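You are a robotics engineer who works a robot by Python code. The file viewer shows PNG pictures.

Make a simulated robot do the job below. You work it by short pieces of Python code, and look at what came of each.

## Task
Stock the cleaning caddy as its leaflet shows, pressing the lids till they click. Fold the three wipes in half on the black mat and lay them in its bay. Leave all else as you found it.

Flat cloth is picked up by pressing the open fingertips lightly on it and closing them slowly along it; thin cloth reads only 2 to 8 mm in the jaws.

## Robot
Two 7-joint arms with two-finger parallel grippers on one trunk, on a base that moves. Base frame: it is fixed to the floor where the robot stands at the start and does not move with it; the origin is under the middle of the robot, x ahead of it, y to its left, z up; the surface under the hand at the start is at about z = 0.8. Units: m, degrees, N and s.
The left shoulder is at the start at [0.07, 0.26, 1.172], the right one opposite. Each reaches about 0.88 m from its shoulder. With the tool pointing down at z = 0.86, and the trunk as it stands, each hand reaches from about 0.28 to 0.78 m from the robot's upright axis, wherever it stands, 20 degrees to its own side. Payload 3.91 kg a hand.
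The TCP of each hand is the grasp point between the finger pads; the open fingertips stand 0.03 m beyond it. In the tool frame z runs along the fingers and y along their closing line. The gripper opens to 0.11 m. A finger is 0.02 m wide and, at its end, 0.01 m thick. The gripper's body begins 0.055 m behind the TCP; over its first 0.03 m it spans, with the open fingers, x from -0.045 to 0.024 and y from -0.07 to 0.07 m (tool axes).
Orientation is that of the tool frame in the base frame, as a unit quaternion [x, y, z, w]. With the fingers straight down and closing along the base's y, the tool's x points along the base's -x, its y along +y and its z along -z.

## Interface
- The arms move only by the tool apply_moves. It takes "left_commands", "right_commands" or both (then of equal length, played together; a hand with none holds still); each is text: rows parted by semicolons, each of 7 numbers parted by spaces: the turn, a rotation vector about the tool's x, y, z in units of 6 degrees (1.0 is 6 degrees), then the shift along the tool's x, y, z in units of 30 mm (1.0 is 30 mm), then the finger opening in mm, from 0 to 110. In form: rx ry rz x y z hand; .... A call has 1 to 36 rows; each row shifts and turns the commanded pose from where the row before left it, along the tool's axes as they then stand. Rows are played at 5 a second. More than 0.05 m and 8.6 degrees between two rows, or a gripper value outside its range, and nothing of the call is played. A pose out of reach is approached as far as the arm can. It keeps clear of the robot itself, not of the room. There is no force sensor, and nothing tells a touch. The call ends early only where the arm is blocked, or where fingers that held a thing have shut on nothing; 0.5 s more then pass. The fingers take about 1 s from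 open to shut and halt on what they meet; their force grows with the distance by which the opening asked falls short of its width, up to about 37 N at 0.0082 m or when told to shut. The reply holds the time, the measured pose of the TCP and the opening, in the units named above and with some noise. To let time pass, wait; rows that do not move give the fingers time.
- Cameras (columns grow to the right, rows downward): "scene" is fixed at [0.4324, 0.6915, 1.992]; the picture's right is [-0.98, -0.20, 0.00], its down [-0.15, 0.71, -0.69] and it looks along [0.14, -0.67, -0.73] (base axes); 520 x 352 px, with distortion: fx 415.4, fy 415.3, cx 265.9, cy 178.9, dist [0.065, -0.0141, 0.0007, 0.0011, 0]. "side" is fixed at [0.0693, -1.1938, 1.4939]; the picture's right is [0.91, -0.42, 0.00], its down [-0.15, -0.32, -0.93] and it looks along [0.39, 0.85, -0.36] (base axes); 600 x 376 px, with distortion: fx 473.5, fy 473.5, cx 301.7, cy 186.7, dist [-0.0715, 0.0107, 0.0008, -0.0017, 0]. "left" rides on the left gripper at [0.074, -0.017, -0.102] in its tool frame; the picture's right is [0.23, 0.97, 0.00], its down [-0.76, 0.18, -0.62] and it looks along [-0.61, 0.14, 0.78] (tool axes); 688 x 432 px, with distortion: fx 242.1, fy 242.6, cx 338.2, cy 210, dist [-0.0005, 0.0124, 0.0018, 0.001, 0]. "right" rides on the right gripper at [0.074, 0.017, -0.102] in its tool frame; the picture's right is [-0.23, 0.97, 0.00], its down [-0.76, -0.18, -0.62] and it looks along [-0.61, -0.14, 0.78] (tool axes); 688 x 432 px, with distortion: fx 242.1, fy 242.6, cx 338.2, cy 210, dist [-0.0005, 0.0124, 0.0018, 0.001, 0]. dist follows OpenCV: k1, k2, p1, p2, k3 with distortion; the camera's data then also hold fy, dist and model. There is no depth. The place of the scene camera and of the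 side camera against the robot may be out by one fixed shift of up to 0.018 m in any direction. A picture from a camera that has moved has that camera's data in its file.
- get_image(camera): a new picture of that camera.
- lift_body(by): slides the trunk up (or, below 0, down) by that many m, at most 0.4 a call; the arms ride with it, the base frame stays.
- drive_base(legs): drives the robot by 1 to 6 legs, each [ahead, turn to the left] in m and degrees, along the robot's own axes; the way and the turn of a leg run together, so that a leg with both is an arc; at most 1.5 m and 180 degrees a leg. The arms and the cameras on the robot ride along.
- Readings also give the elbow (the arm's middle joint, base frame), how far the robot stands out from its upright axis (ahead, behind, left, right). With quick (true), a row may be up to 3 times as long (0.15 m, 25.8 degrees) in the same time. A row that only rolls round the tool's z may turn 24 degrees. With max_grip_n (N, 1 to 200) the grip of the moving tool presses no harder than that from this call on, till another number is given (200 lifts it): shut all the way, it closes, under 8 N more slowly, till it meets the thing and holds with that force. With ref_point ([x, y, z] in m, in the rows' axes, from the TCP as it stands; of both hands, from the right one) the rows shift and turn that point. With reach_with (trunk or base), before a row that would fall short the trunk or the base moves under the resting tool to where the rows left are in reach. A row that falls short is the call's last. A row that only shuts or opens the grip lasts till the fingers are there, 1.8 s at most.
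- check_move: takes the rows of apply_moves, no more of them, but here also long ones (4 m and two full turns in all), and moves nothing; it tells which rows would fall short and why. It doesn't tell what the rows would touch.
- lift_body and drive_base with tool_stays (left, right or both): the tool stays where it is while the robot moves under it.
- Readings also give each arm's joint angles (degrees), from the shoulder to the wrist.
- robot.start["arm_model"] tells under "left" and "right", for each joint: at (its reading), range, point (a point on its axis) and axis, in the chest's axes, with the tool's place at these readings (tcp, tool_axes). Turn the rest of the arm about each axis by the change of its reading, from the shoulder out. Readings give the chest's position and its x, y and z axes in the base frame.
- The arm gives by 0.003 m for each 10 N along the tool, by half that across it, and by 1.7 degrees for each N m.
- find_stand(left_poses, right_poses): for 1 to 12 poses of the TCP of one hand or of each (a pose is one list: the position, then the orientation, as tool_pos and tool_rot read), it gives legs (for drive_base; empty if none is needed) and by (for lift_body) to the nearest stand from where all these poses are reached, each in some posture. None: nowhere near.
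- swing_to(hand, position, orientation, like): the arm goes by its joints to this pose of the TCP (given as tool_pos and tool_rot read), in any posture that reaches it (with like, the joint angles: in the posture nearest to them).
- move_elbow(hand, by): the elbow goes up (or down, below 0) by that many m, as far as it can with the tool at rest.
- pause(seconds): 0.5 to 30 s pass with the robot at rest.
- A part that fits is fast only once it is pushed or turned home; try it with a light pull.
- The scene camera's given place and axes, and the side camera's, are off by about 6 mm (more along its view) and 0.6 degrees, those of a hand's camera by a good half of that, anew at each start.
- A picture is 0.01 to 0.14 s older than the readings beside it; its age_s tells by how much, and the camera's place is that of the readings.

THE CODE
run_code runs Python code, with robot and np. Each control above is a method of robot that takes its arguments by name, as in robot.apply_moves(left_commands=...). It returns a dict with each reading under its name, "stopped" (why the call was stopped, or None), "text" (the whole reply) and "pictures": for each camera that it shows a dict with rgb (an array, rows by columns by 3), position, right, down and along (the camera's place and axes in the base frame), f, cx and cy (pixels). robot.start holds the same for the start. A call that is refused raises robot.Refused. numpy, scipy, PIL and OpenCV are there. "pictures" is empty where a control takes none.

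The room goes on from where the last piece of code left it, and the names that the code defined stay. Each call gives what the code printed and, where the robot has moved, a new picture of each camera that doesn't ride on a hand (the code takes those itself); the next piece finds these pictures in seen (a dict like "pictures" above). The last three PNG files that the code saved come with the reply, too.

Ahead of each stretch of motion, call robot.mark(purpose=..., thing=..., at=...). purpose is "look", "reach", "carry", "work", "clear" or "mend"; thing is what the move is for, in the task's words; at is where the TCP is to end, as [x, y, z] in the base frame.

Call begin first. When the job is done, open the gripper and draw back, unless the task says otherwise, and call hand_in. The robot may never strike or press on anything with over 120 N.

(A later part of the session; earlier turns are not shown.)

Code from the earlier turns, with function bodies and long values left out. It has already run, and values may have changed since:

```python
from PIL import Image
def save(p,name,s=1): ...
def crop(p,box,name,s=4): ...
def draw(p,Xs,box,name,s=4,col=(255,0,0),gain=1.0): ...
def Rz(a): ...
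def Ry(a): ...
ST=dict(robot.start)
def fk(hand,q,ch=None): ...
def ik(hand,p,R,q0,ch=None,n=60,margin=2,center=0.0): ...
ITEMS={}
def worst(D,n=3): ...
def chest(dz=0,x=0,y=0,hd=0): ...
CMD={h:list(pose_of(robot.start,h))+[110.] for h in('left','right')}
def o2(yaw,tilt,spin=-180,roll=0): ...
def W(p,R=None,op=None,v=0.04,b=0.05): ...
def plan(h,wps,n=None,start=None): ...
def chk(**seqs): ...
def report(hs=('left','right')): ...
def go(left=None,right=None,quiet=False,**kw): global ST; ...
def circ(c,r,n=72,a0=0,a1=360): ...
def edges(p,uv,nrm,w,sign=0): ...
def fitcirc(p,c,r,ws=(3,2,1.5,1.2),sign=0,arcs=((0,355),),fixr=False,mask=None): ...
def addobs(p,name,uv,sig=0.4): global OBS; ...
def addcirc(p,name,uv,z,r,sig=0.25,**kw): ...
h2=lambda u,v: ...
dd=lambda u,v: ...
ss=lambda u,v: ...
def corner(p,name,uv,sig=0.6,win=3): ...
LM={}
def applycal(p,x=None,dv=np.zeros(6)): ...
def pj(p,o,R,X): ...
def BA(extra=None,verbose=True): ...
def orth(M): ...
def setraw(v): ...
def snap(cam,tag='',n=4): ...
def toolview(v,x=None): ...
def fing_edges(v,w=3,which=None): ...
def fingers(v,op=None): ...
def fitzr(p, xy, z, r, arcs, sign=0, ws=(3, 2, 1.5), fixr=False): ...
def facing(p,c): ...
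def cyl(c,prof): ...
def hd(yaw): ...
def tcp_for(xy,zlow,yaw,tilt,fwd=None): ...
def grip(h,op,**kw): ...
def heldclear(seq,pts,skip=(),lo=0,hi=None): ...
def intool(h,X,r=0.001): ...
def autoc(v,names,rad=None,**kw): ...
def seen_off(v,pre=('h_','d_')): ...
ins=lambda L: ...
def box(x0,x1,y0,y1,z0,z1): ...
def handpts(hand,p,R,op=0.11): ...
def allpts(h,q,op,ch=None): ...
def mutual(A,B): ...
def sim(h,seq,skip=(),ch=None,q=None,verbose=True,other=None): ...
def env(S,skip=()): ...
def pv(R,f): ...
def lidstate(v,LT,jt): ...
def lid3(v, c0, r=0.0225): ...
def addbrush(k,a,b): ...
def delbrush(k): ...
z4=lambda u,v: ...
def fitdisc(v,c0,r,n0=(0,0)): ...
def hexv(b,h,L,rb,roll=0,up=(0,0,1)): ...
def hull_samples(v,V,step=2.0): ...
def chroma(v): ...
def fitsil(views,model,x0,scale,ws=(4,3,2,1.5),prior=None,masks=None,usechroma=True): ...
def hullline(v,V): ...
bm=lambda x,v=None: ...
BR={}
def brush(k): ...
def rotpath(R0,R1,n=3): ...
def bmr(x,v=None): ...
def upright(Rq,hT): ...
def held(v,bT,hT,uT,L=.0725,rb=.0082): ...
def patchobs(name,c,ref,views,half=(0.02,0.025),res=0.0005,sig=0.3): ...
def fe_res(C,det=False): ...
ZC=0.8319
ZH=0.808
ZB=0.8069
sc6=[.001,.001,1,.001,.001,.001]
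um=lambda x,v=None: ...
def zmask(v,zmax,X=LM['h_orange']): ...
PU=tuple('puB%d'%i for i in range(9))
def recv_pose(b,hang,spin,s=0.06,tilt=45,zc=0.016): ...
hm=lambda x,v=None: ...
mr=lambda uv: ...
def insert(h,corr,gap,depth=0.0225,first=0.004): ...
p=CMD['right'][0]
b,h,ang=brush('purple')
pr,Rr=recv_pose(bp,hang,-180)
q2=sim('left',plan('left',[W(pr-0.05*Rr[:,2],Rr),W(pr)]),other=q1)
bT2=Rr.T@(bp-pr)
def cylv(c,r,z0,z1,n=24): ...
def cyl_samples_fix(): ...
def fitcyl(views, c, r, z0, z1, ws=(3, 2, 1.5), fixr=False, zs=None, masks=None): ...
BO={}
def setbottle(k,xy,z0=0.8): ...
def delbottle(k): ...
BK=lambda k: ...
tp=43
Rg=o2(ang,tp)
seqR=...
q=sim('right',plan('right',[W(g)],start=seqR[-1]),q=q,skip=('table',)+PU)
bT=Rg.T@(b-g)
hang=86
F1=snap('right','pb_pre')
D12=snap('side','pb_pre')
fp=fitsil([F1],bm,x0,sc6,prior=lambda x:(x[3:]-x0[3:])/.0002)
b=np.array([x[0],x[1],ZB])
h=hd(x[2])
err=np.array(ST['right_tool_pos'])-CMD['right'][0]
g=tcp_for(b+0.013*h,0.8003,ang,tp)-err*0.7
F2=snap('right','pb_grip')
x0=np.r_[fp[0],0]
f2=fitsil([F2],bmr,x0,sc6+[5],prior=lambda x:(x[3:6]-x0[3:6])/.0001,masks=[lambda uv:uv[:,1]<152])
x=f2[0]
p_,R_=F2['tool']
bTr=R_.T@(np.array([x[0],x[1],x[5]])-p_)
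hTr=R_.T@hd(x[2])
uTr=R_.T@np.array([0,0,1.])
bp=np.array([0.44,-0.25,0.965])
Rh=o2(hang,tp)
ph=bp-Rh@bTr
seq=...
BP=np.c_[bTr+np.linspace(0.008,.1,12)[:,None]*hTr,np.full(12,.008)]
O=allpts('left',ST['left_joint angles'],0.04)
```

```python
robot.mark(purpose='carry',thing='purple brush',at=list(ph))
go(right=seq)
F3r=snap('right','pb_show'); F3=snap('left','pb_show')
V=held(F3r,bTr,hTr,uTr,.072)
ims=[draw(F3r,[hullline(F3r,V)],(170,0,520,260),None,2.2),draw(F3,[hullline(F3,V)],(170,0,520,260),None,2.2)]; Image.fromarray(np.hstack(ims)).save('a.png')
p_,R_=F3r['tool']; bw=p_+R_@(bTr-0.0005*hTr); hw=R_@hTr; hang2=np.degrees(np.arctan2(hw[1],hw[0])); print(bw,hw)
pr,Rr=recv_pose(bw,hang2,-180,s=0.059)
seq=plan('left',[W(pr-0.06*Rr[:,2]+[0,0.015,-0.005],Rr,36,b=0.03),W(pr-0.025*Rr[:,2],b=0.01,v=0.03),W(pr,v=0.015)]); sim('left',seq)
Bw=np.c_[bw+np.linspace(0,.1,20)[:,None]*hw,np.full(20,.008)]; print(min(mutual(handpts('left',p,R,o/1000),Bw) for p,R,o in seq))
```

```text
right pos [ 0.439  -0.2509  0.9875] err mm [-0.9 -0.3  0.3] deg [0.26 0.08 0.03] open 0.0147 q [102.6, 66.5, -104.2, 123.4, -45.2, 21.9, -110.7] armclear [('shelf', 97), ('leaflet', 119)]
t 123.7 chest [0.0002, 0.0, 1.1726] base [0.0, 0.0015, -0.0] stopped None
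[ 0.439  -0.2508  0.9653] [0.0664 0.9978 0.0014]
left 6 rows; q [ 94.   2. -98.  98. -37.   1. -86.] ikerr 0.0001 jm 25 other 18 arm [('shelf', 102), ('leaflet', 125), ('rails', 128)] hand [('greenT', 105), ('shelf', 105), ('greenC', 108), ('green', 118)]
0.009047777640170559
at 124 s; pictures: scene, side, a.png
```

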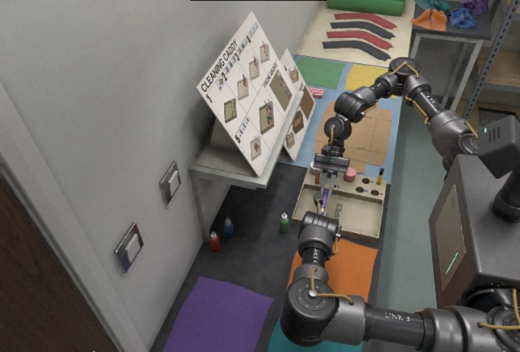

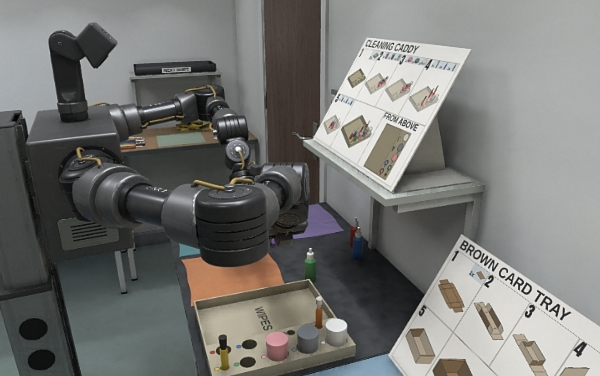

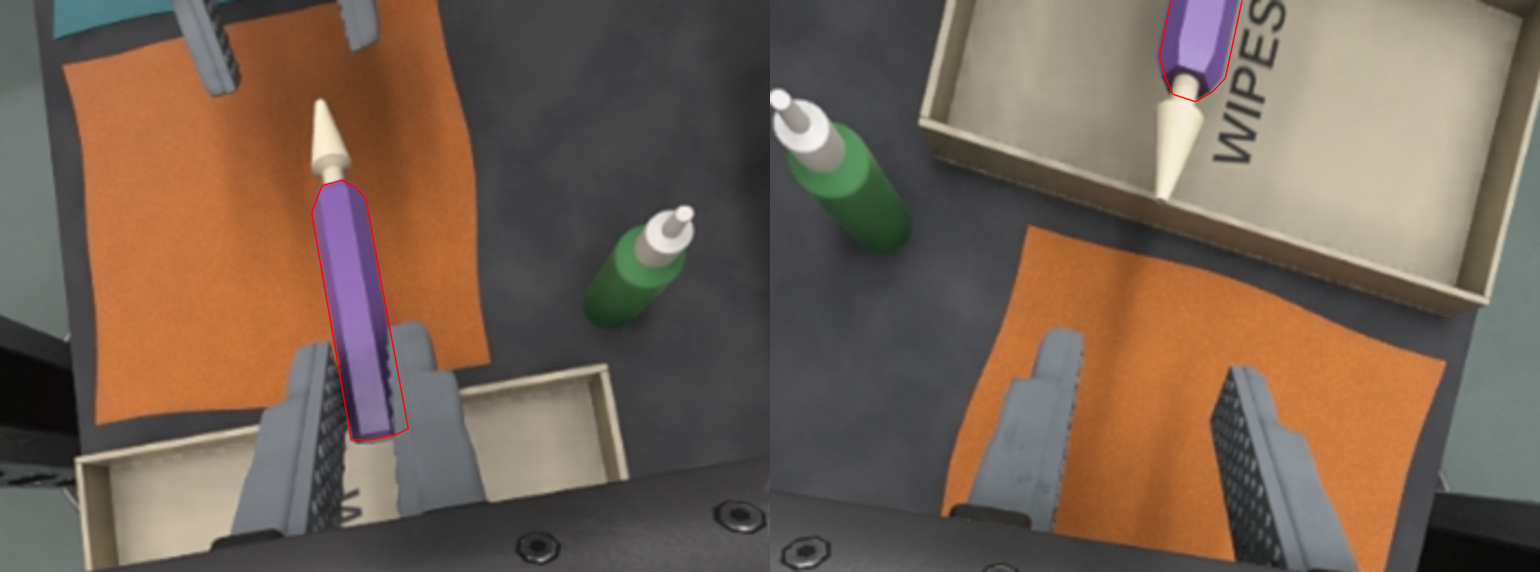

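```python
robot.mark(purpose='reach',thing='purple brush',at=list(pr))
go(left=seq)
F4=snap('left','pb_meet'); F4r=snap('right','pb_meet')
V=held(F4r,bTr,hTr,uTr,.072)
ims=[draw(F4r,[hullline(F4r,V)]+fingers(F4),(240,20,440,240),None,4),draw(F4,[hullline(F4,V)]+fingers(F4r),(240,20,440,240),None,4)]; Image.fromarray(np.hstack(ims)).save('a.png')
p_,R_=F4['tool']; print(R_.T@(bw+0.059*hw-p_))
```

```text
left pos [ 0.4436 -0.1815  0.9761] err mm [-0.1 -0.9 -0.5] deg [ 0.15  0.05 -0.08] open 0.036 q [94.1, 1.5, -97.4, 97.8, -37.4, 0.6, -86.2] armclear [('shelf', 101), ('leaflet', 124)]
t 125.4 chest [0.0003, -0.0003, 1.1726] base [0.0, 0.0015, -0.0] stopped None
[-0.0002 -0.0001  0.015 ]
at 125 s; pictures: scene, side, a.png
```

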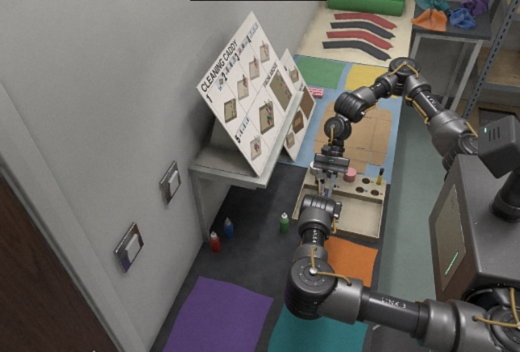

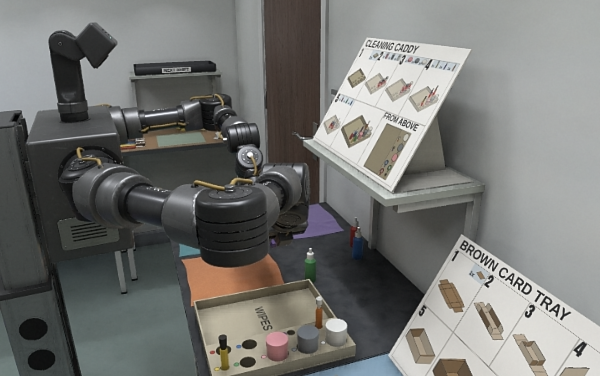

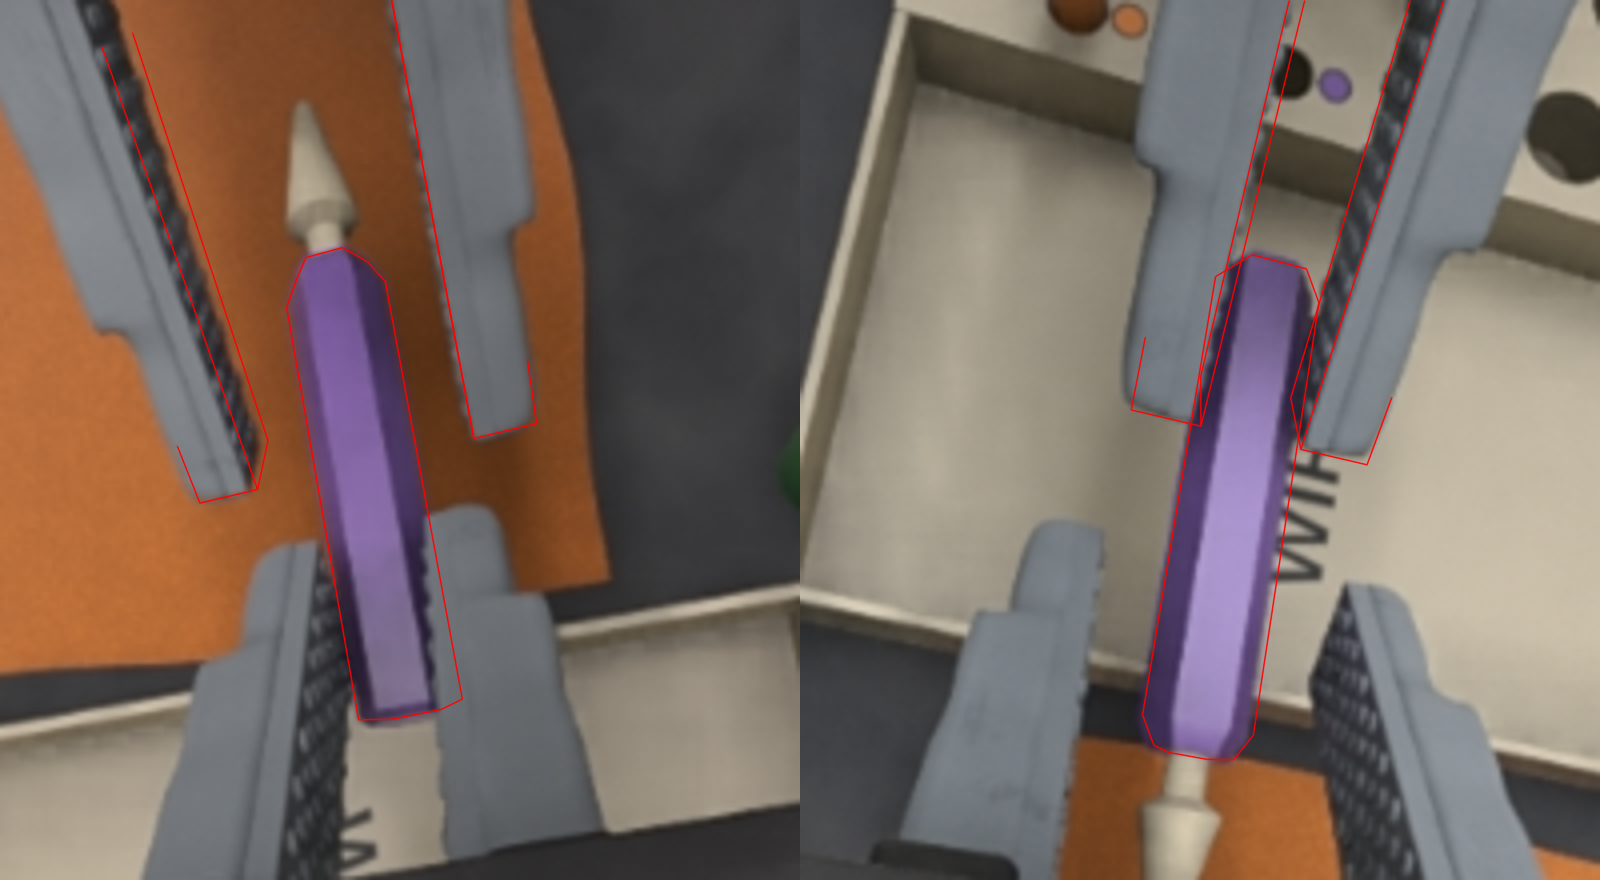

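```python
grip('left',0,max_grip_n=20)
robot.mark(purpose='clear',thing='purple brush',at=list(CMD['right'][0]))
grip('right',46)
F5=snap('left','pb_given'); F5r=snap('right','pb_given')
x0=np.r_[bw,hang2,0,0,.0723]
f4=fitsil([F5,F5r],hm,x0,[.001]*3+[1,1,5,.001],prior=lambda x:np.r_[(x[:3]-x0[:3])/.002,(x[3:5]-x0[3:5])/1,(x[6]-.0723)/.0005],masks=[lambda uv:uv[:,1]<148,lambda uv:uv[:,1]>135],ws=(3,2,1.5)); x=f4[0]; print(f4,x0)
V=hm(x)
p_,R_=F5['tool']; bT=R_.T@(x[:3]-p_); hT=R_.T@(Rz(x[3])@Ry(-x[4])@np.array([1.,0,0])); uT=R_.T@np.array([0,0,1.]); print(bT,hT, R_.T@(bw-p_),R_.T@hw)
ims=[draw(F5r,[hullline(F5r,V)],(240,20,440,240),None,4),draw(F5,[hullline(F5,V)],(240,20,440,240),None,4)]; Image.fromarray(np.hstack(ims)).save('a.png')
pl_,Rl_,_=CMD['left']; pr_,Rr_,_=CMD['right']
seqL=plan('left',[W(pl_+[0,0.05,0.015],b=0.03),W(pl_+[0.0,0.11,0.02],o2(-80,45,-250),b=0.1),W(pl_+[0.03,0.12,0.02],o2(-60,45,-360))]); qL=sim('left',[(a,b_,15) for a,b_,_ in seqL])
yg,tg=45,36; gg=tcp_for(BO['green'][0],0.836,yg,tg); Rg=o2(yg,tg)
seqR=plan('right',[W(pr_+[0.01,-0.025,0.005],b=0.02),W(gg-0.085*Rg[:,2]+[-0.005,-0.012,0.005],Rg,48,b=0.03),W(gg-0.035*Rg[:,2],v=0.03)]); q=sim('right',seqR,other=qL); sim('right',plan('right',[W(gg)],start=seqR[-1]),q=q,other=qL)
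```

```text
left pos [ 0.4439 -0.181   0.9763] err mm [ 0.2 -0.4 -0.3] deg [ 0.18 -0.    0.21] open 0.0147 q [94.1, 1.5, -97.4, 98.0, -37.5, 0.2, -85.9] armclear [('shelf', 102), ('leaflet', 125)]
t 127.0 chest [0.0002, -0.0003, 1.1726] base [0.0, 0.0015, -0.0] stopped None
right pos [ 0.4397 -0.2511  0.9871] err mm [-0.2 -0.5 -0.1] deg [ 0.26  0.13 -0.12] open 0.0458 q [102.5, 66.5, -104.2, 123.3, -45.1, 21.9, -110.5] armclear [('shelf', 97), ('leaflet', 118)]
t 127.8 chest [0.0002, -0.0002, 1.1727] base [0.0, 0.0015, -0.0] stopped None
(array([ 0.4376, -0.2508,  0.9647, 86.409 ,  0.099 ,  0.2767,  0.0723]), 0.44, 147) [ 0.439  -0.2508  0.9653 86.1924  0.      0.      0.0723]
[0.0418 0.0005 0.0577] [-0.7086  0.0025 -0.7056] [ 0.0421 -0.0009  0.0572] [-0.7088 -0.0013 -0.7054]
left 29 rows; q [ 89.  15. -83. 120. -61. -28. 126.] ikerr 0.0002 jm 23 other 27 arm [('shelf', 108), ('leaflet', 131), ('rails', 134)] hand [('shelf', 77), ('rails', 99), ('leaflet', 104), ('greenT', 116)]
right 10 rows; q [  92.   49. -107.  116.  -40.  -17.  -76.] ikerr 0.0001 jm 21 other 98 arm [('shelf', 61), ('leaflet', 87), ('greenT', 111)] hand [('green', 15), ('greenC', 15), ('greenT', 20), ('baywall', 40)]
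right 3 rows; q [  88.   46. -108.  111.  -37.  -18.  -79.] ikerr 0.0001 jm 29 other 98 arm [('shelf', 60), ('greenT', 76), ('greenC', 83)] hand [('green', 8), ('greenC', 14), ('greenT', 19), ('table', 36)]
at 128 s; pictures: scene, side, a.png
```

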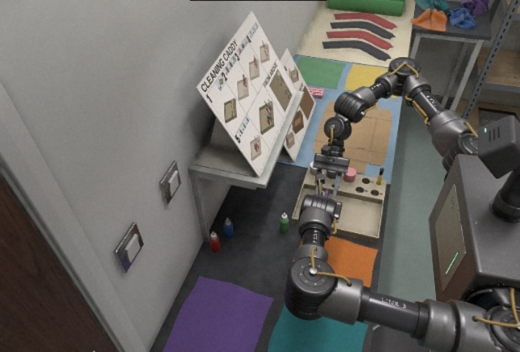

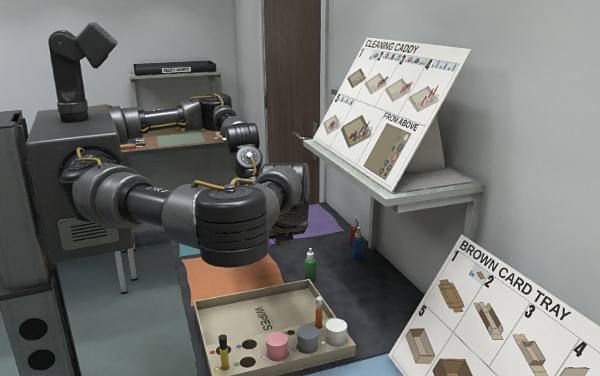

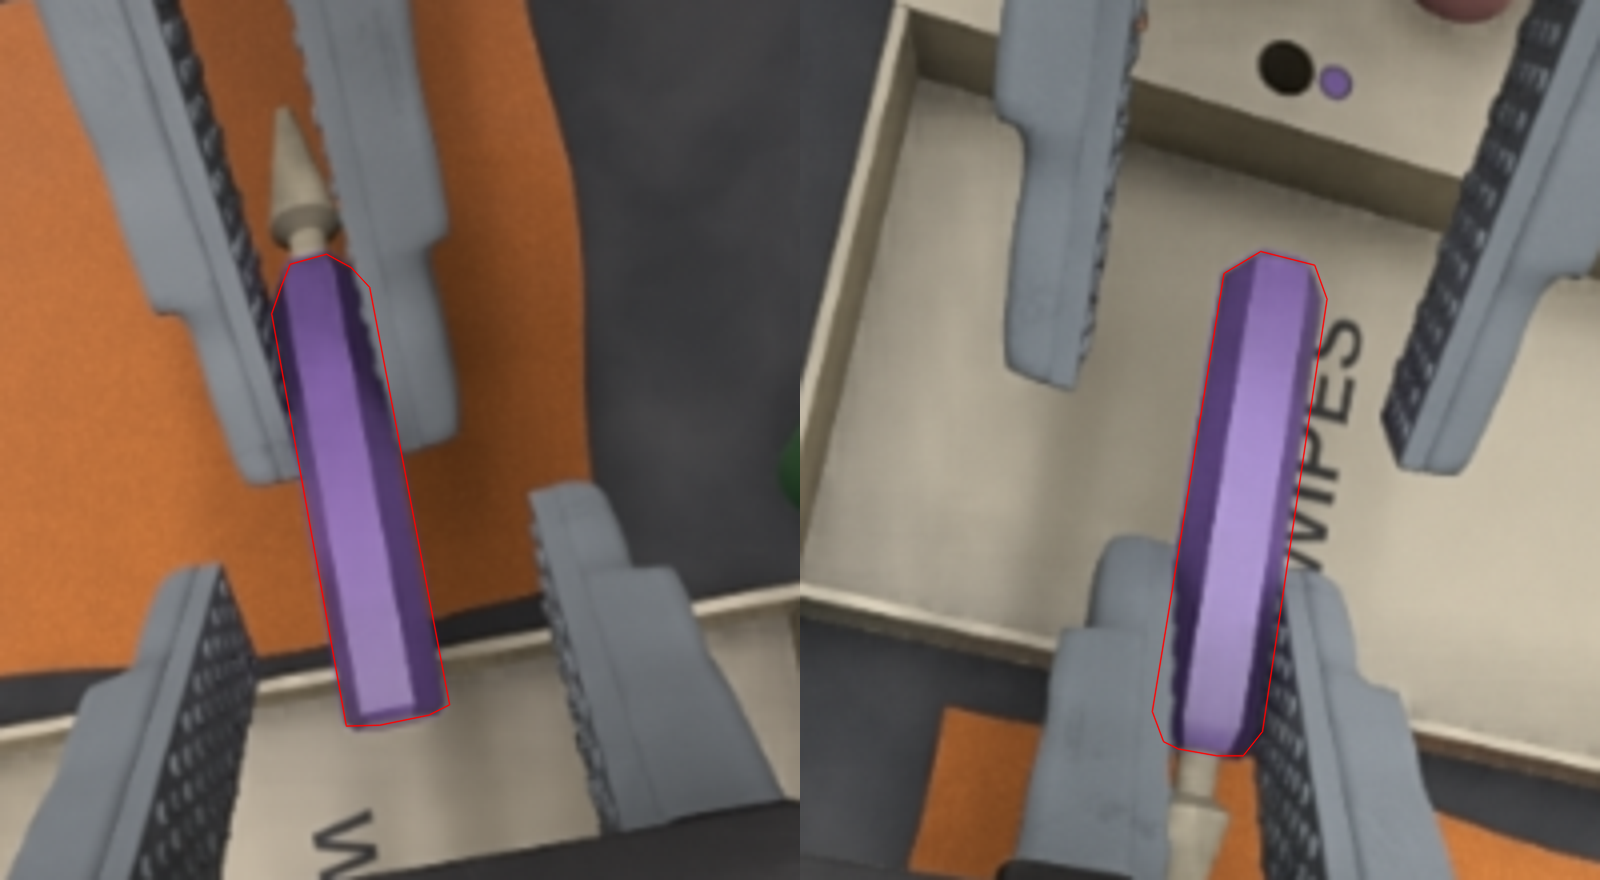

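```python
import inspect
for s in seqL[::3]+[seqL[-1]]: print(s[0].round(3), s[1][:,2].round(2), s[1][:,0].round(2), s[2])
print()
for s in seqR: print(s[0].round(3), s[1][:,2].round(2), s[1][:,0].round(2), s[2])
print(gg,yg,tg)
print(ITEMS)
qL=sim('left',seqL); qR=sim('right',seqR,other=qL,skip=('b_green',))
chk(left=seqL); chk(right=seqR)
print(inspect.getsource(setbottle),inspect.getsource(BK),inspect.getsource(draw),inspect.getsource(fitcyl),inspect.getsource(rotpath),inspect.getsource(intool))
save(seen['scene']['rgb'],'sc') if False else None
```

```text
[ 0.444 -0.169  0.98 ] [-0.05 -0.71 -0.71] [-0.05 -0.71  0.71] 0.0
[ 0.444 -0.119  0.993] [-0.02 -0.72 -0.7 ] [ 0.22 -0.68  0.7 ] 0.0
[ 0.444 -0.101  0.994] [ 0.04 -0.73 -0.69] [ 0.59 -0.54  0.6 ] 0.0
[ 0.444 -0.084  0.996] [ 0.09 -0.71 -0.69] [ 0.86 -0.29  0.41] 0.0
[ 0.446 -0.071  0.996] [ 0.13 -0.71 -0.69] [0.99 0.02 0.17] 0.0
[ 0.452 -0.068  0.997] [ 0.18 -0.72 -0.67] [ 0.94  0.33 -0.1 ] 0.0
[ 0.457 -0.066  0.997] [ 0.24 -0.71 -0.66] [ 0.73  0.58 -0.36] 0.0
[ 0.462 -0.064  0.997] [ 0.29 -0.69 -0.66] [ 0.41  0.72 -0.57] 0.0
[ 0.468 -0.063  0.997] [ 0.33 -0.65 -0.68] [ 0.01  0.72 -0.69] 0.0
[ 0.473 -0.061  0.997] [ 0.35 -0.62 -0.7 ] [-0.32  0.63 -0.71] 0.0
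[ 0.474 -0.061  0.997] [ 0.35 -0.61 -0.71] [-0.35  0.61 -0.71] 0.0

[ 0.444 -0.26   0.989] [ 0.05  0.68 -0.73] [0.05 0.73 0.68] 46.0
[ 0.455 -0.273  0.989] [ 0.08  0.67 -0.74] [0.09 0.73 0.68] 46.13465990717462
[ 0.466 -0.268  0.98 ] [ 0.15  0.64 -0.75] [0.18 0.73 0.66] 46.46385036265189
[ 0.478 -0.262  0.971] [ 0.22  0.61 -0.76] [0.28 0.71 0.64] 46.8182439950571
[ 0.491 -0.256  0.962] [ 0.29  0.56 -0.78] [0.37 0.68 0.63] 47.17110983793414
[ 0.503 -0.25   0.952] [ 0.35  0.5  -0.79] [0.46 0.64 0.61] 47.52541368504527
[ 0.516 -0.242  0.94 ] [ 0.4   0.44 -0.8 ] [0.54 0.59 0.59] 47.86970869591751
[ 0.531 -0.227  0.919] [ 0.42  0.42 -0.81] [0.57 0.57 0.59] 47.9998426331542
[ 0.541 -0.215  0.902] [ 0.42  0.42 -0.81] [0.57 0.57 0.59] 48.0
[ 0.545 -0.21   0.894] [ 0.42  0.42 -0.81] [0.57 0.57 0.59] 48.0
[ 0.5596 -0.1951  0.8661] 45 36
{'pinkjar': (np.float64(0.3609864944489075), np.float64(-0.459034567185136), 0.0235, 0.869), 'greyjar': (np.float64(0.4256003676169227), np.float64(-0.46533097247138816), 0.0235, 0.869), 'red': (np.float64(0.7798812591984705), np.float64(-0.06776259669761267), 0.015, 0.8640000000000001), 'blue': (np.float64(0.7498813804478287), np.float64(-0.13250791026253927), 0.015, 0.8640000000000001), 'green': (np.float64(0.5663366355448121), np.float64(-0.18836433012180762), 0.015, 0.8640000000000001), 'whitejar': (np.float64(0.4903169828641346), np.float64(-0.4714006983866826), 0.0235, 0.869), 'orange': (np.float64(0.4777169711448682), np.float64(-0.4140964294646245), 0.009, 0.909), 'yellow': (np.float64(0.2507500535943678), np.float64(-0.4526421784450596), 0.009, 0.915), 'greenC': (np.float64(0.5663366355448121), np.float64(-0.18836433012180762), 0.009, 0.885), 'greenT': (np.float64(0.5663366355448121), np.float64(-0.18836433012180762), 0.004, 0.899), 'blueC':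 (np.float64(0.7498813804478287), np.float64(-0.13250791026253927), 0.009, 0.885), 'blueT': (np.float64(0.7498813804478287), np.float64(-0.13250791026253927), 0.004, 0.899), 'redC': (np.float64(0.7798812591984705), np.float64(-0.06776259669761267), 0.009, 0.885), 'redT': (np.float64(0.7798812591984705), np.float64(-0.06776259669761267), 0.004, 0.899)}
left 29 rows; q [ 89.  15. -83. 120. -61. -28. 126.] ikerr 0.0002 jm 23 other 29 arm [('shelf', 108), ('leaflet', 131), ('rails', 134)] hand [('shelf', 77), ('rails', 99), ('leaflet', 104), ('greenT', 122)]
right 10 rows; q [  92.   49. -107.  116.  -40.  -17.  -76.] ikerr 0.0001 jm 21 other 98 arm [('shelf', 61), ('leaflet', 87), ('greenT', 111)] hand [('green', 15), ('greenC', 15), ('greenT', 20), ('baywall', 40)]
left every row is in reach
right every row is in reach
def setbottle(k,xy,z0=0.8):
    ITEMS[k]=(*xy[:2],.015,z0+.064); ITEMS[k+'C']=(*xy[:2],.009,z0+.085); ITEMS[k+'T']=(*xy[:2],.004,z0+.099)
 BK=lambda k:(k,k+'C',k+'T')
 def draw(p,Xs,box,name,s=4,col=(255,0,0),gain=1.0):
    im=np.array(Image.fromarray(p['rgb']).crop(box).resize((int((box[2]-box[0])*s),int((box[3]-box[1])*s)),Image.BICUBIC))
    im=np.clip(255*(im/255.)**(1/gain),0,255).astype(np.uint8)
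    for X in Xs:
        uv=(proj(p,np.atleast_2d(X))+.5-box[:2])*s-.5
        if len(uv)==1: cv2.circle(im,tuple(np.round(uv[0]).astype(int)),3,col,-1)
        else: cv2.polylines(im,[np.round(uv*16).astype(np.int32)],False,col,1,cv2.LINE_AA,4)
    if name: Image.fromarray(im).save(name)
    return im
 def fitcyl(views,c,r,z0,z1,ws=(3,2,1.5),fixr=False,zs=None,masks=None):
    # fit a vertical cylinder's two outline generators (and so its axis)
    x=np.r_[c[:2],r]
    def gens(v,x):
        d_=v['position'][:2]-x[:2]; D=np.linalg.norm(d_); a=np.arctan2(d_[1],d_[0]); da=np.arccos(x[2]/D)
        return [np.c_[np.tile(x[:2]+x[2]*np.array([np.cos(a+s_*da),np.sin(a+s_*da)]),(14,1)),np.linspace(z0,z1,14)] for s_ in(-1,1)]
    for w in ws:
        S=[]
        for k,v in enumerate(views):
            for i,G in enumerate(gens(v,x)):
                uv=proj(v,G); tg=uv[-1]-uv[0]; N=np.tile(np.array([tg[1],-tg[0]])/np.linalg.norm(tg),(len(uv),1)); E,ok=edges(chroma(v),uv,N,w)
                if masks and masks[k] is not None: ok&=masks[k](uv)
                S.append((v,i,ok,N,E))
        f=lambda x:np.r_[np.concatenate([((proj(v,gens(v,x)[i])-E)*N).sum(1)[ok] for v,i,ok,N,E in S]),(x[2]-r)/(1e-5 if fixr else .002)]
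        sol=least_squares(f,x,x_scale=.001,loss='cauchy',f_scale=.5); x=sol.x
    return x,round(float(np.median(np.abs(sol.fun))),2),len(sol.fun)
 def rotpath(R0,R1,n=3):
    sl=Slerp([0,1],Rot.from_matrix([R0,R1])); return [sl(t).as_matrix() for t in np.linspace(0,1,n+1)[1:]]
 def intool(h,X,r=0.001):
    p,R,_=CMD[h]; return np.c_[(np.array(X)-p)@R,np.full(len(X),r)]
at 128 s; pictures: scene, side
```

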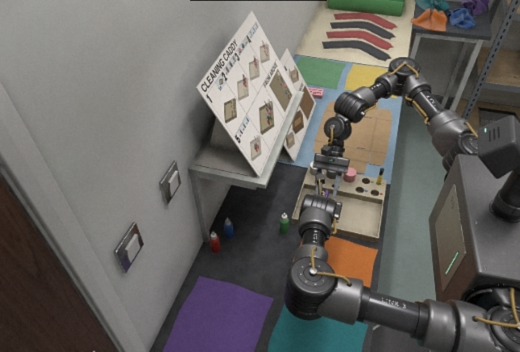

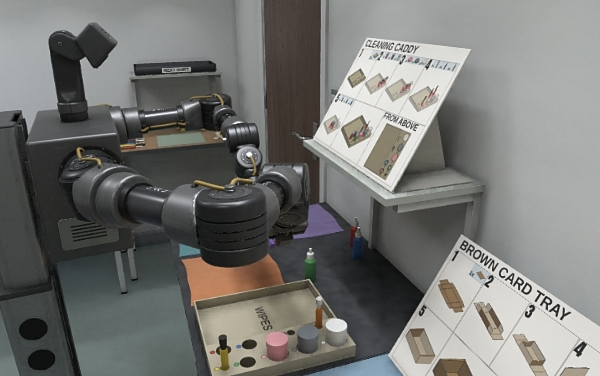

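```python
n=len(seqL); sR=[tuple(CMD['right'])]*(n-len(seqR))+list(seqR)
# mutual clearance row by row
qa=np.array(ST['left_joint angles']);qb=np.array(ST['right_joint angles']);m=[]
for a,b in zip(seqL,sR):
    qa,_=ik('left',a[0],a[1],qa,None); qb,_=ik('right',b[0],b[1],qb,None)
    m.append(mutual(allpts('left',qa,0.015,None),allpts('right',qb,b[2]/1000,None)))
print((np.array(m)*1000).round())
robot.mark(purpose='carry',thing='purple brush (turn it head up)',at=seqL[-1][0].tolist())
go(left=seqL[:19],quiet=True)
robot.mark(purpose='reach',thing='green bottle',at=gg.tolist())
go(left=seqL[19:],right=seqR)
vR=snap('right','green pre'); vL=snap('left','purple upright')
def botl(xy,z0=0.8): return [circ(np.r_[xy[:2],z0+z],r) for z,r in((0,.015),(.062,.015),(.084,.009),(.098,.002))]
```

```text
[ 27.  53.  69.  74.  79.  84.  89.  95. 101. 108. 113. 117. 119. 122. 123. 124. 124. 125. 127. 138. 154. 145. 136. 130. 128. 125. 108. 100.  98.]
left pos [ 0.4736 -0.0606  0.9964] err mm [-0.1  0.  -0.2] deg [ 0.07  0.08 -0.3 ] open 0.0147 q [89.3, 15.3, -83.3, 119.8, -61.3, -27.3, 126.3] armclear [('shelf', 168), ('rails', 189)]
right pos [ 0.5442 -0.2102  0.8947] err mm [-0.8 -0.5  0.2] deg [ 0.08  0.1  -0.08] open 0.0486 q [93.1, 49.2, -108.2, 116.6, -40.0, -16.6, -75.4] armclear [('shelf', 62), ('leaflet', 88)]
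t 134.7 chest [0.0001, -0.0001, 1.1698] base [0.0, 0.0015, -0.0] stopped None
at 135 s; pictures: scene, side
```

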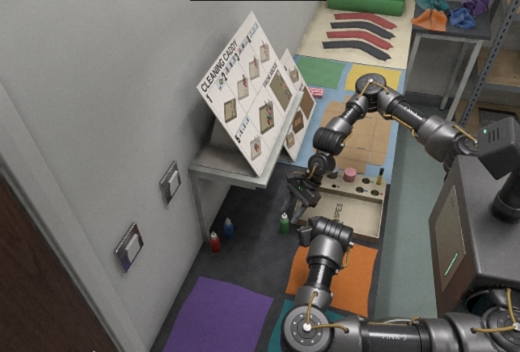

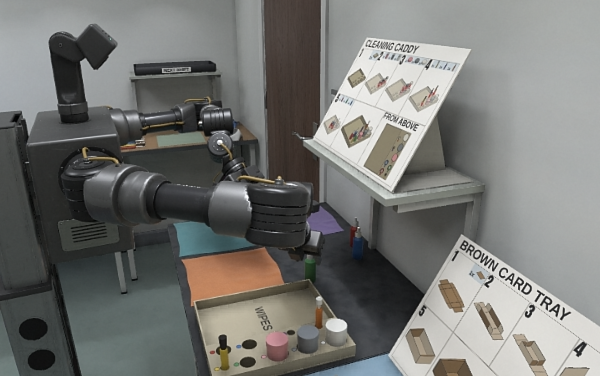

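```python
def botl(xy,z0=0.8): return [circ(np.r_[xy[:2],z0+z],r) for z,r in((0,.015),(.062,.015),(.084,.009),(.098,.002))]
draw(vR,botl(BO['green'][0])+botl(BO['blue'][0])+botl(BO['red'][0]),(0,0,688,432),'a.png',2,gain=1.4)
draw(vL,held(vL,bT,hT,uT,.072),(0,0,688,432),'b.png',2,gain=1.4)
print(fitcyl([vR],BO['green'][0],.015,0.808,0.855),BO['green'])
```

```text
(array([ 0.5664, -0.1875,  0.015 ]), 0.27, 28) (array([ 0.5663, -0.1884,  0.0148]), 0.3, 134)
at 135 s; pictures: a.png, b.png
```

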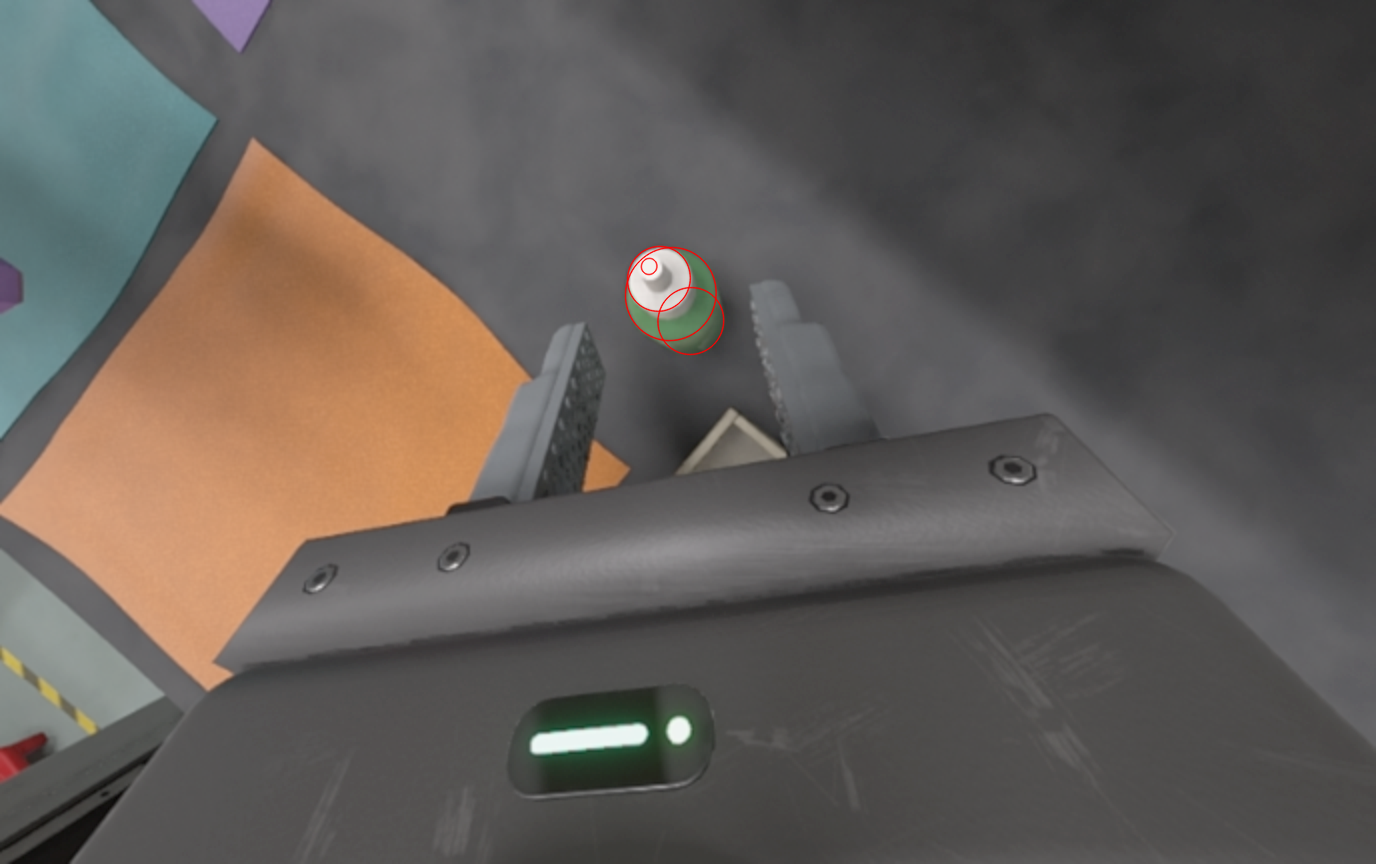

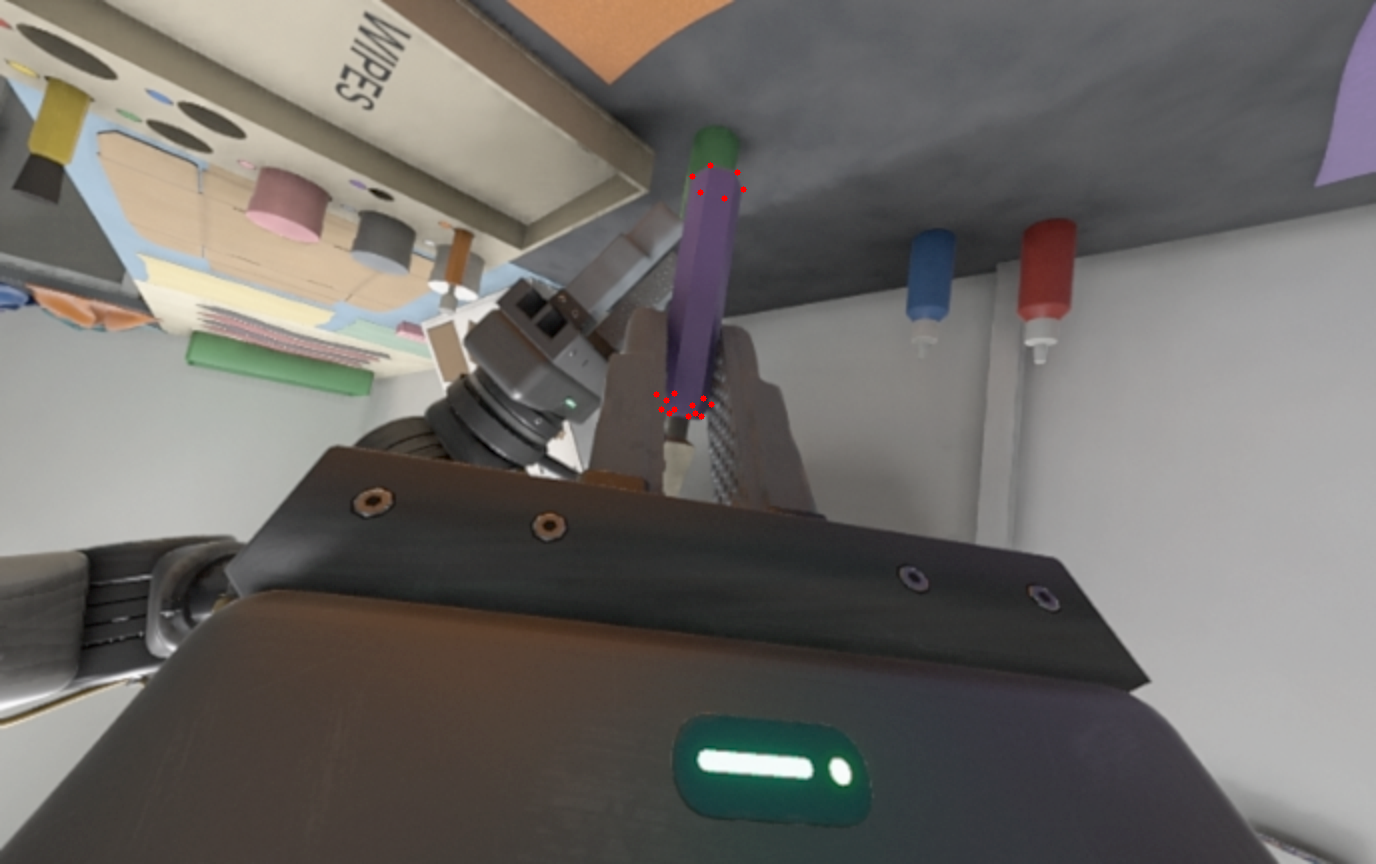

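```python
gxy=np.array([0.5664,-0.1879])
gg=tcp_for(gxy,0.836,yg,tg)
print(gg)
s=plan('right',[W(gg,Rg,44,v=0.015)]); sim('right',s,skip=BK('green'))
robot.mark(purpose='reach',thing='green bottle',at=gg.tolist())
go(right=s)
grip('right',0,max_grip_n=13)
vR2=snap('right','green held')
draw(vR2,botl(gxy),(244,60,444,260),'a.png',5,gain=1.4)
print(fitcyl([vR2],gxy,.015,0.808,0.835))
```

```text
[ 0.5597 -0.1946  0.8661]
right 3 rows; q [  89.   45. -109.  112.  -37.  -18.  -78.] ikerr 0.0002 jm 29 other 97 arm [('shelf', 60), ('greenT', 76), ('greenC', 82)] hand [('table', 36), ('baywall', 38), ('shelf', 88), ('leaflet', 114)]
right pos [ 0.5583 -0.1946  0.8663] err mm [-1.4  0.   0.2] deg [0.05 0.09 0.02] open 0.0458 q [89.1, 45.6, -108.3, 111.9, -37.1, -17.8, -77.9] armclear [('shelf', 62), ('greenT', 77)]
t 135.9 chest [0.0002, -0.0001, 1.1698] base [0.0, 0.0015, -0.0] stopped None
right pos [ 0.5592 -0.195   0.8661] err mm [-0.5 -0.4 -0. ] deg [0.15 0.13 0.05] open 0.0287 q [89.0, 45.6, -108.2, 111.6, -37.0, -17.5, -78.1] armclear [('shelf', 61), ('greenT', 76)]
t 137.7 chest [0.0002, -0.0001, 1.1698] base [0.0, 0.0015, -0.0] stopped None
(array([ 0.5651, -0.1866,  0.015 ]), 0.36, 29)
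at 138 s; pictures: scene, side, a.png
```

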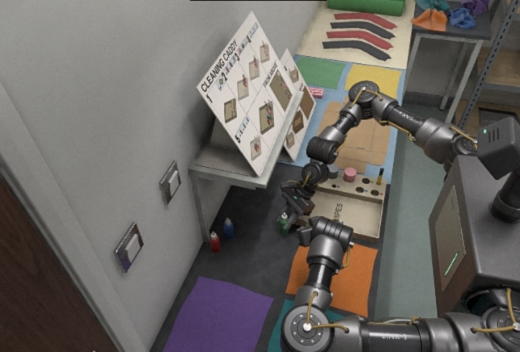

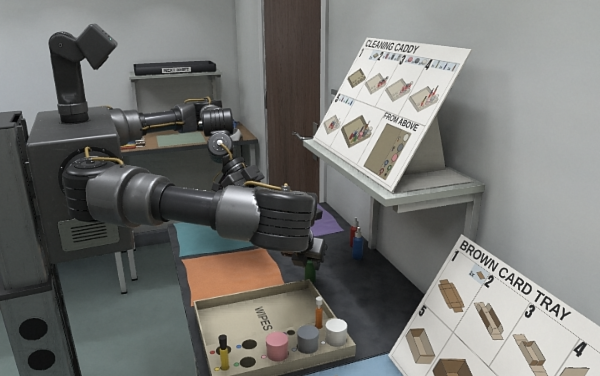

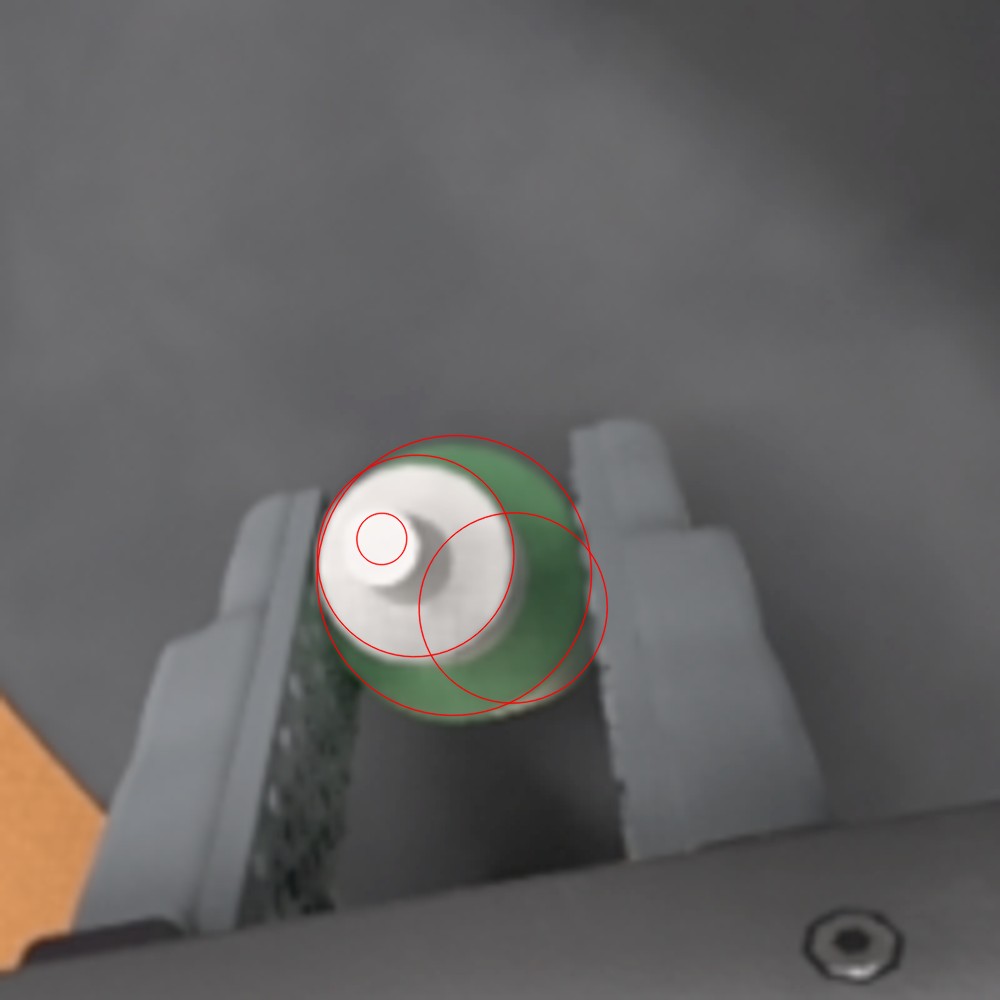

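```python
for v in (vR,vR2):
    print([np.round(x,4) if i<3 else len(x) for i,x in enumerate(fitcirc(v,np.r_[gxy,0.884],0.009,sign=-1))], [np.round(x,4) if i<3 else len(x) for i,x in enumerate(fitcirc(v,np.r_[gxy,0.884],0.009,sign=0))])
    print([np.round(x,4) if i<3 else len(x) for i,x in enumerate(fitcirc(v,np.r_[gxy,0.862],0.015,sign=0,arcs=((5,75),(170,250))))])
print(ST['stands out'],ST['left_elbow'],ST['right_elbow'])
```

```text
[array([ 0.5662, -0.1888,  0.884 ]), np.float64(0.0089), np.float64(0.0631), 71] [array([ 0.5662, -0.1888,  0.884 ]), np.float64(0.0089), np.float64(0.0631), 71]
[array([ 0.5667, -0.1879,  0.862 ]), np.float64(0.0153), np.float64(0.2624), 19]
[array([ 0.5658, -0.1882,  0.884 ]), np.float64(0.0088), np.float64(0.0706), 71] [array([ 0.5658, -0.1882,  0.884 ]), np.float64(0.0088), np.float64(0.0716), 71]
[array([ 0.5659, -0.1886,  0.862 ]), np.float64(0.0148), np.float64(0.1648), 26]
[0.59, 0.28, 0.4, 0.58] [0.443, 0.33, 1.169] [0.355, -0.51, 1.155]
at 138 s; pictures: none, as the robot has not moved
```

```python
p_,R_=vR2['tool']; gT=R_.T@(np.array([0.5659,-0.1884,0.8])-p_); gA=R_.T@np.array([0,0,1.]); print(gT,gA)
def botpts(cT,aT): return np.array([np.r_[cT+aT*z,r] for z,r in((.015,.015),(.03,.015),(.047,.015),(.075,.009),(.094,.004))])
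def rim(cT,aT,r=.015,n=12):
    e1=np.cross(aT,[0,1,0]); e1/=np.linalg.norm(e1); e2=np.cross(aT,e1)
    return np.array([np.r_[cT+r*(np.cos(a)*e1+np.sin(a)*e2),0.0005] for a in np.linspace(0,2*np.pi,n,endpoint=False)])
gP=np.vstack([botpts(gT,gA),rim(gT,gA)])
delbottle('green')
p0=CMD['right'][0]
pw=np.array([0.435,-0.385,1.00]); 
for yw in (60,70,80):
    seqR=plan('right',[W(p0+[0,0,0.02],v=0.015,b=0.01),W(p0+[-0.045,-0.05,0.125],o2(52,36),b=0.06),W(pw,o2(yw,36))])
    q1=sim('right',seqR); heldclear(seqR,gP,lo=2)
    # riding turn
    for a in (-10,-20,-28):
        ch=chest(-0.002,0,0,a)
        print(a,'R',worst(env(allpts('right',q1,0.03,ch)),3),'L',worst(env(allpts('left',ST['left_joint angles'],0.015,ch)),3))
    ch=chest(-0.002,0,0,-28); _,_,t,Rt=fk('right',q1,ch); print(t)
    for yp in (45,55,65):
        Rq=upright(o2(yp,36),gA); pq=np.r_[LM['h_green'][:2],ZC+0.008]-Rq@gT
        s=plan('right',[W(pq+[0,0,0.05],Rq),W(pq,v=0.02),W(pq-[0,0,0.031],v=0.01),W(pq-[0,0,0.031],op=40)],start=[t,Rt,30]); sim('right',s,ch=ch,q=q1); heldclear(s,gP,skip=('caddy',))
```

```text
[-0.0313  0.0003  0.059 ] [ 0.588  -0.0039 -0.8089]
right 10 rows; q [ 113.   83. -105.  123.  -60.   17. -102.] ikerr 0.0002 jm 19 other 92 arm [('shelf', 52), ('leaflet', 78), ('baywall', 118)] hand [('shelf', 32), ('baywall', 43), ('table', 47), ('leaflet', 61)]
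held [('baywall', 30), ('orange', 38), ('table', 61), ('greyjar', 82)]
-10 R [('pinkjar', 101), ('greyjar', 103), ('yellow', 107)] L [('shelf', 128), ('rails', 147), ('baywall', 148)]
-20 R [('yellow', 62), ('pinkjar', 120), ('caddy', 138)] L [('shelf', 120), ('baywall', 137), ('leaflet', 140)]
-28 R [('yellow', 90), ('caddy', 147), ('table', 170)] L [('shelf', 91), ('rails', 113), ('leaflet', 114)]
[ 0.2032 -0.544   1.    ]
right 10 rows; q [  93.   62. -112.  116.  -38.    6. -111.] ikerr 0.0001 jm 20 other 163 arm [('yellow', 54), ('caddy', 120), ('pinkjar', 126)] hand [('yellow', -8), ('pinkjar', 10), ('caddy', 13), ('table', 45)]
held [('table', 8), ('yellow', 14), ('pinkjar', 26), ('baywall', 90)]
right 10 rows; q [  94.   60. -112.  112.  -41.   14. -120.] ikerr 0.0001 jm 21 other 161 arm [('yellow', 59), ('pinkjar', 122), ('caddy', 123)] hand [('yellow', -2), ('pinkjar', 8), ('caddy', 13), ('table', 45)]
held [('table', 8), ('yellow', 14), ('pinkjar', 25), ('baywall', 90)]
right 11 rows; q [  94.   57. -113.  107.  -44.   21. -130.] ikerr 0.0002 jm 21 other 158 arm [('yellow', 65), ('pinkjar', 118), ('caddy', 125)] hand [('yellow', -1), ('pinkjar', 7), ('caddy', 13), ('table', 45)]
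held [('table', 8), ('yellow', 12), ('pinkjar', 25), ('baywall', 89)]
right 10 rows; q [ 113.   80. -106.  119.  -61.   24. -113.] ikerr 0.0002 jm 20 other 92 arm [('shelf', 52), ('leaflet', 78), ('baywall', 118)] hand [('shelf', 32), ('baywall', 43), ('table', 47), ('leaflet', 61)]
held [('baywall', 30), ('orange', 39), ('table', 61), ('greyjar', 83)]
-10 R [('pinkjar', 101), ('greyjar', 102), ('yellow', 103)] L [('shelf', 128), ('rails', 147), ('baywall', 148)]
-20 R [('yellow', 62), ('pinkjar', 118), ('caddy', 139)] L [('shelf', 120), ('baywall', 137), ('leaflet', 140)]
-28 R [('yellow', 92), ('caddy', 148), ('pinkjar', 169)] L [('shelf', 91), ('rails', 113), ('leaflet', 114)]
[ 0.2032 -0.544   1.    ]
right 10 rows; q [  93.   62. -112.  116.  -38.    6. -111.] ikerr 0.0001 jm 23 other 163 arm [('yellow', 54), ('caddy', 120), ('pinkjar', 126)] hand [('yellow', -8), ('pinkjar', 10), ('caddy', 13), ('table', 45)]
held [('table', 8), ('yellow', 13), ('pinkjar', 26), ('baywall', 90)]
right 10 rows; q [  93.   60. -112.  112.  -41.   14. -120.] ikerr 0.0001 jm 24 other 161 arm [('yellow', 59), ('pinkjar', 122), ('caddy', 123)] hand [('yellow', -2), ('pinkjar', 8), ('caddy', 13), ('table', 45)]
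held [('table', 8), ('yellow', 14), ('pinkjar', 25), ('baywall', 90)]
right 10 rows; q [  94.   57. -112.  107.  -44.   21. -130.] ikerr 0.0002 jm 24 other 158 arm [('yellow', 65), ('pinkjar', 118), ('caddy', 125)] hand [('yellow', -1), ('pinkjar', 7), ('caddy', 13), ('table', 45)]
held [('table', 8), ('yellow', 13), ('pinkjar', 25), ('baywall', 89)]
right 10 rows; q [ 113.   77. -107.  114.  -64.   30. -124.] ikerr 0.0002 jm 20 other 92 arm [('shelf', 52), ('leaflet', 78), ('baywall', 118)] hand [('shelf', 32), ('baywall', 43), ('table', 47), ('leaflet', 61)]
held [('baywall', 30), ('orange', 40), ('table', 61), ('greyjar', 83)]
-10 R [('yellow', 100), ('pinkjar', 101), ('greyjar', 103)] L [('shelf', 128), ('rails', 147), ('baywall', 148)]
-20 R [('yellow', 63), ('pinkjar', 116), ('caddy', 139)] L [('shelf', 120), ('baywall', 137), ('leaflet', 140)]
-28 R [('yellow', 94), ('caddy', 149), ('pinkjar', 167)] L [('shelf', 91), ('rails', 113), ('leaflet', 114)]
[ 0.2032 -0.544   1.    ]
right 10 rows; q [  93.   62. -112.  116.  -38.    6. -111.] ikerr 0.0001 jm 22 other 163 arm [('yellow', 54), ('caddy', 120), ('pinkjar', 126)] hand [('yellow', -8), ('pinkjar', 10), ('caddy', 13), ('table', 45)]
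held [('table', 8), ('yellow', 13), ('pinkjar', 26), ('baywall', 90)]
right 10 rows; q [  93.   60. -112.  112.  -41.   14. -120.] ikerr 0.0001 jm 22 other 161 arm [('yellow', 59), ('pinkjar', 122), ('caddy', 123)] hand [('yellow', -2), ('pinkjar', 8), ('caddy', 13), ('table', 45)]
held [('table', 8), ('yellow', 13), ('pinkjar', 25), ('baywall', 90)]
right 10 rows; q [  94.   57. -112.  107.  -44.   21. -130.] ikerr 0.0002 jm 22 other 158 arm [('yellow', 65), ('pinkjar', 118), ('caddy', 125)] hand [('yellow', -1), ('pinkjar', 7), ('caddy', 13), ('table', 45)]
held [('table', 8), ('yellow', 13), ('pinkjar', 25), ('baywall', 89)]
at 138 s; pictures: none, as the robot has not moved
```

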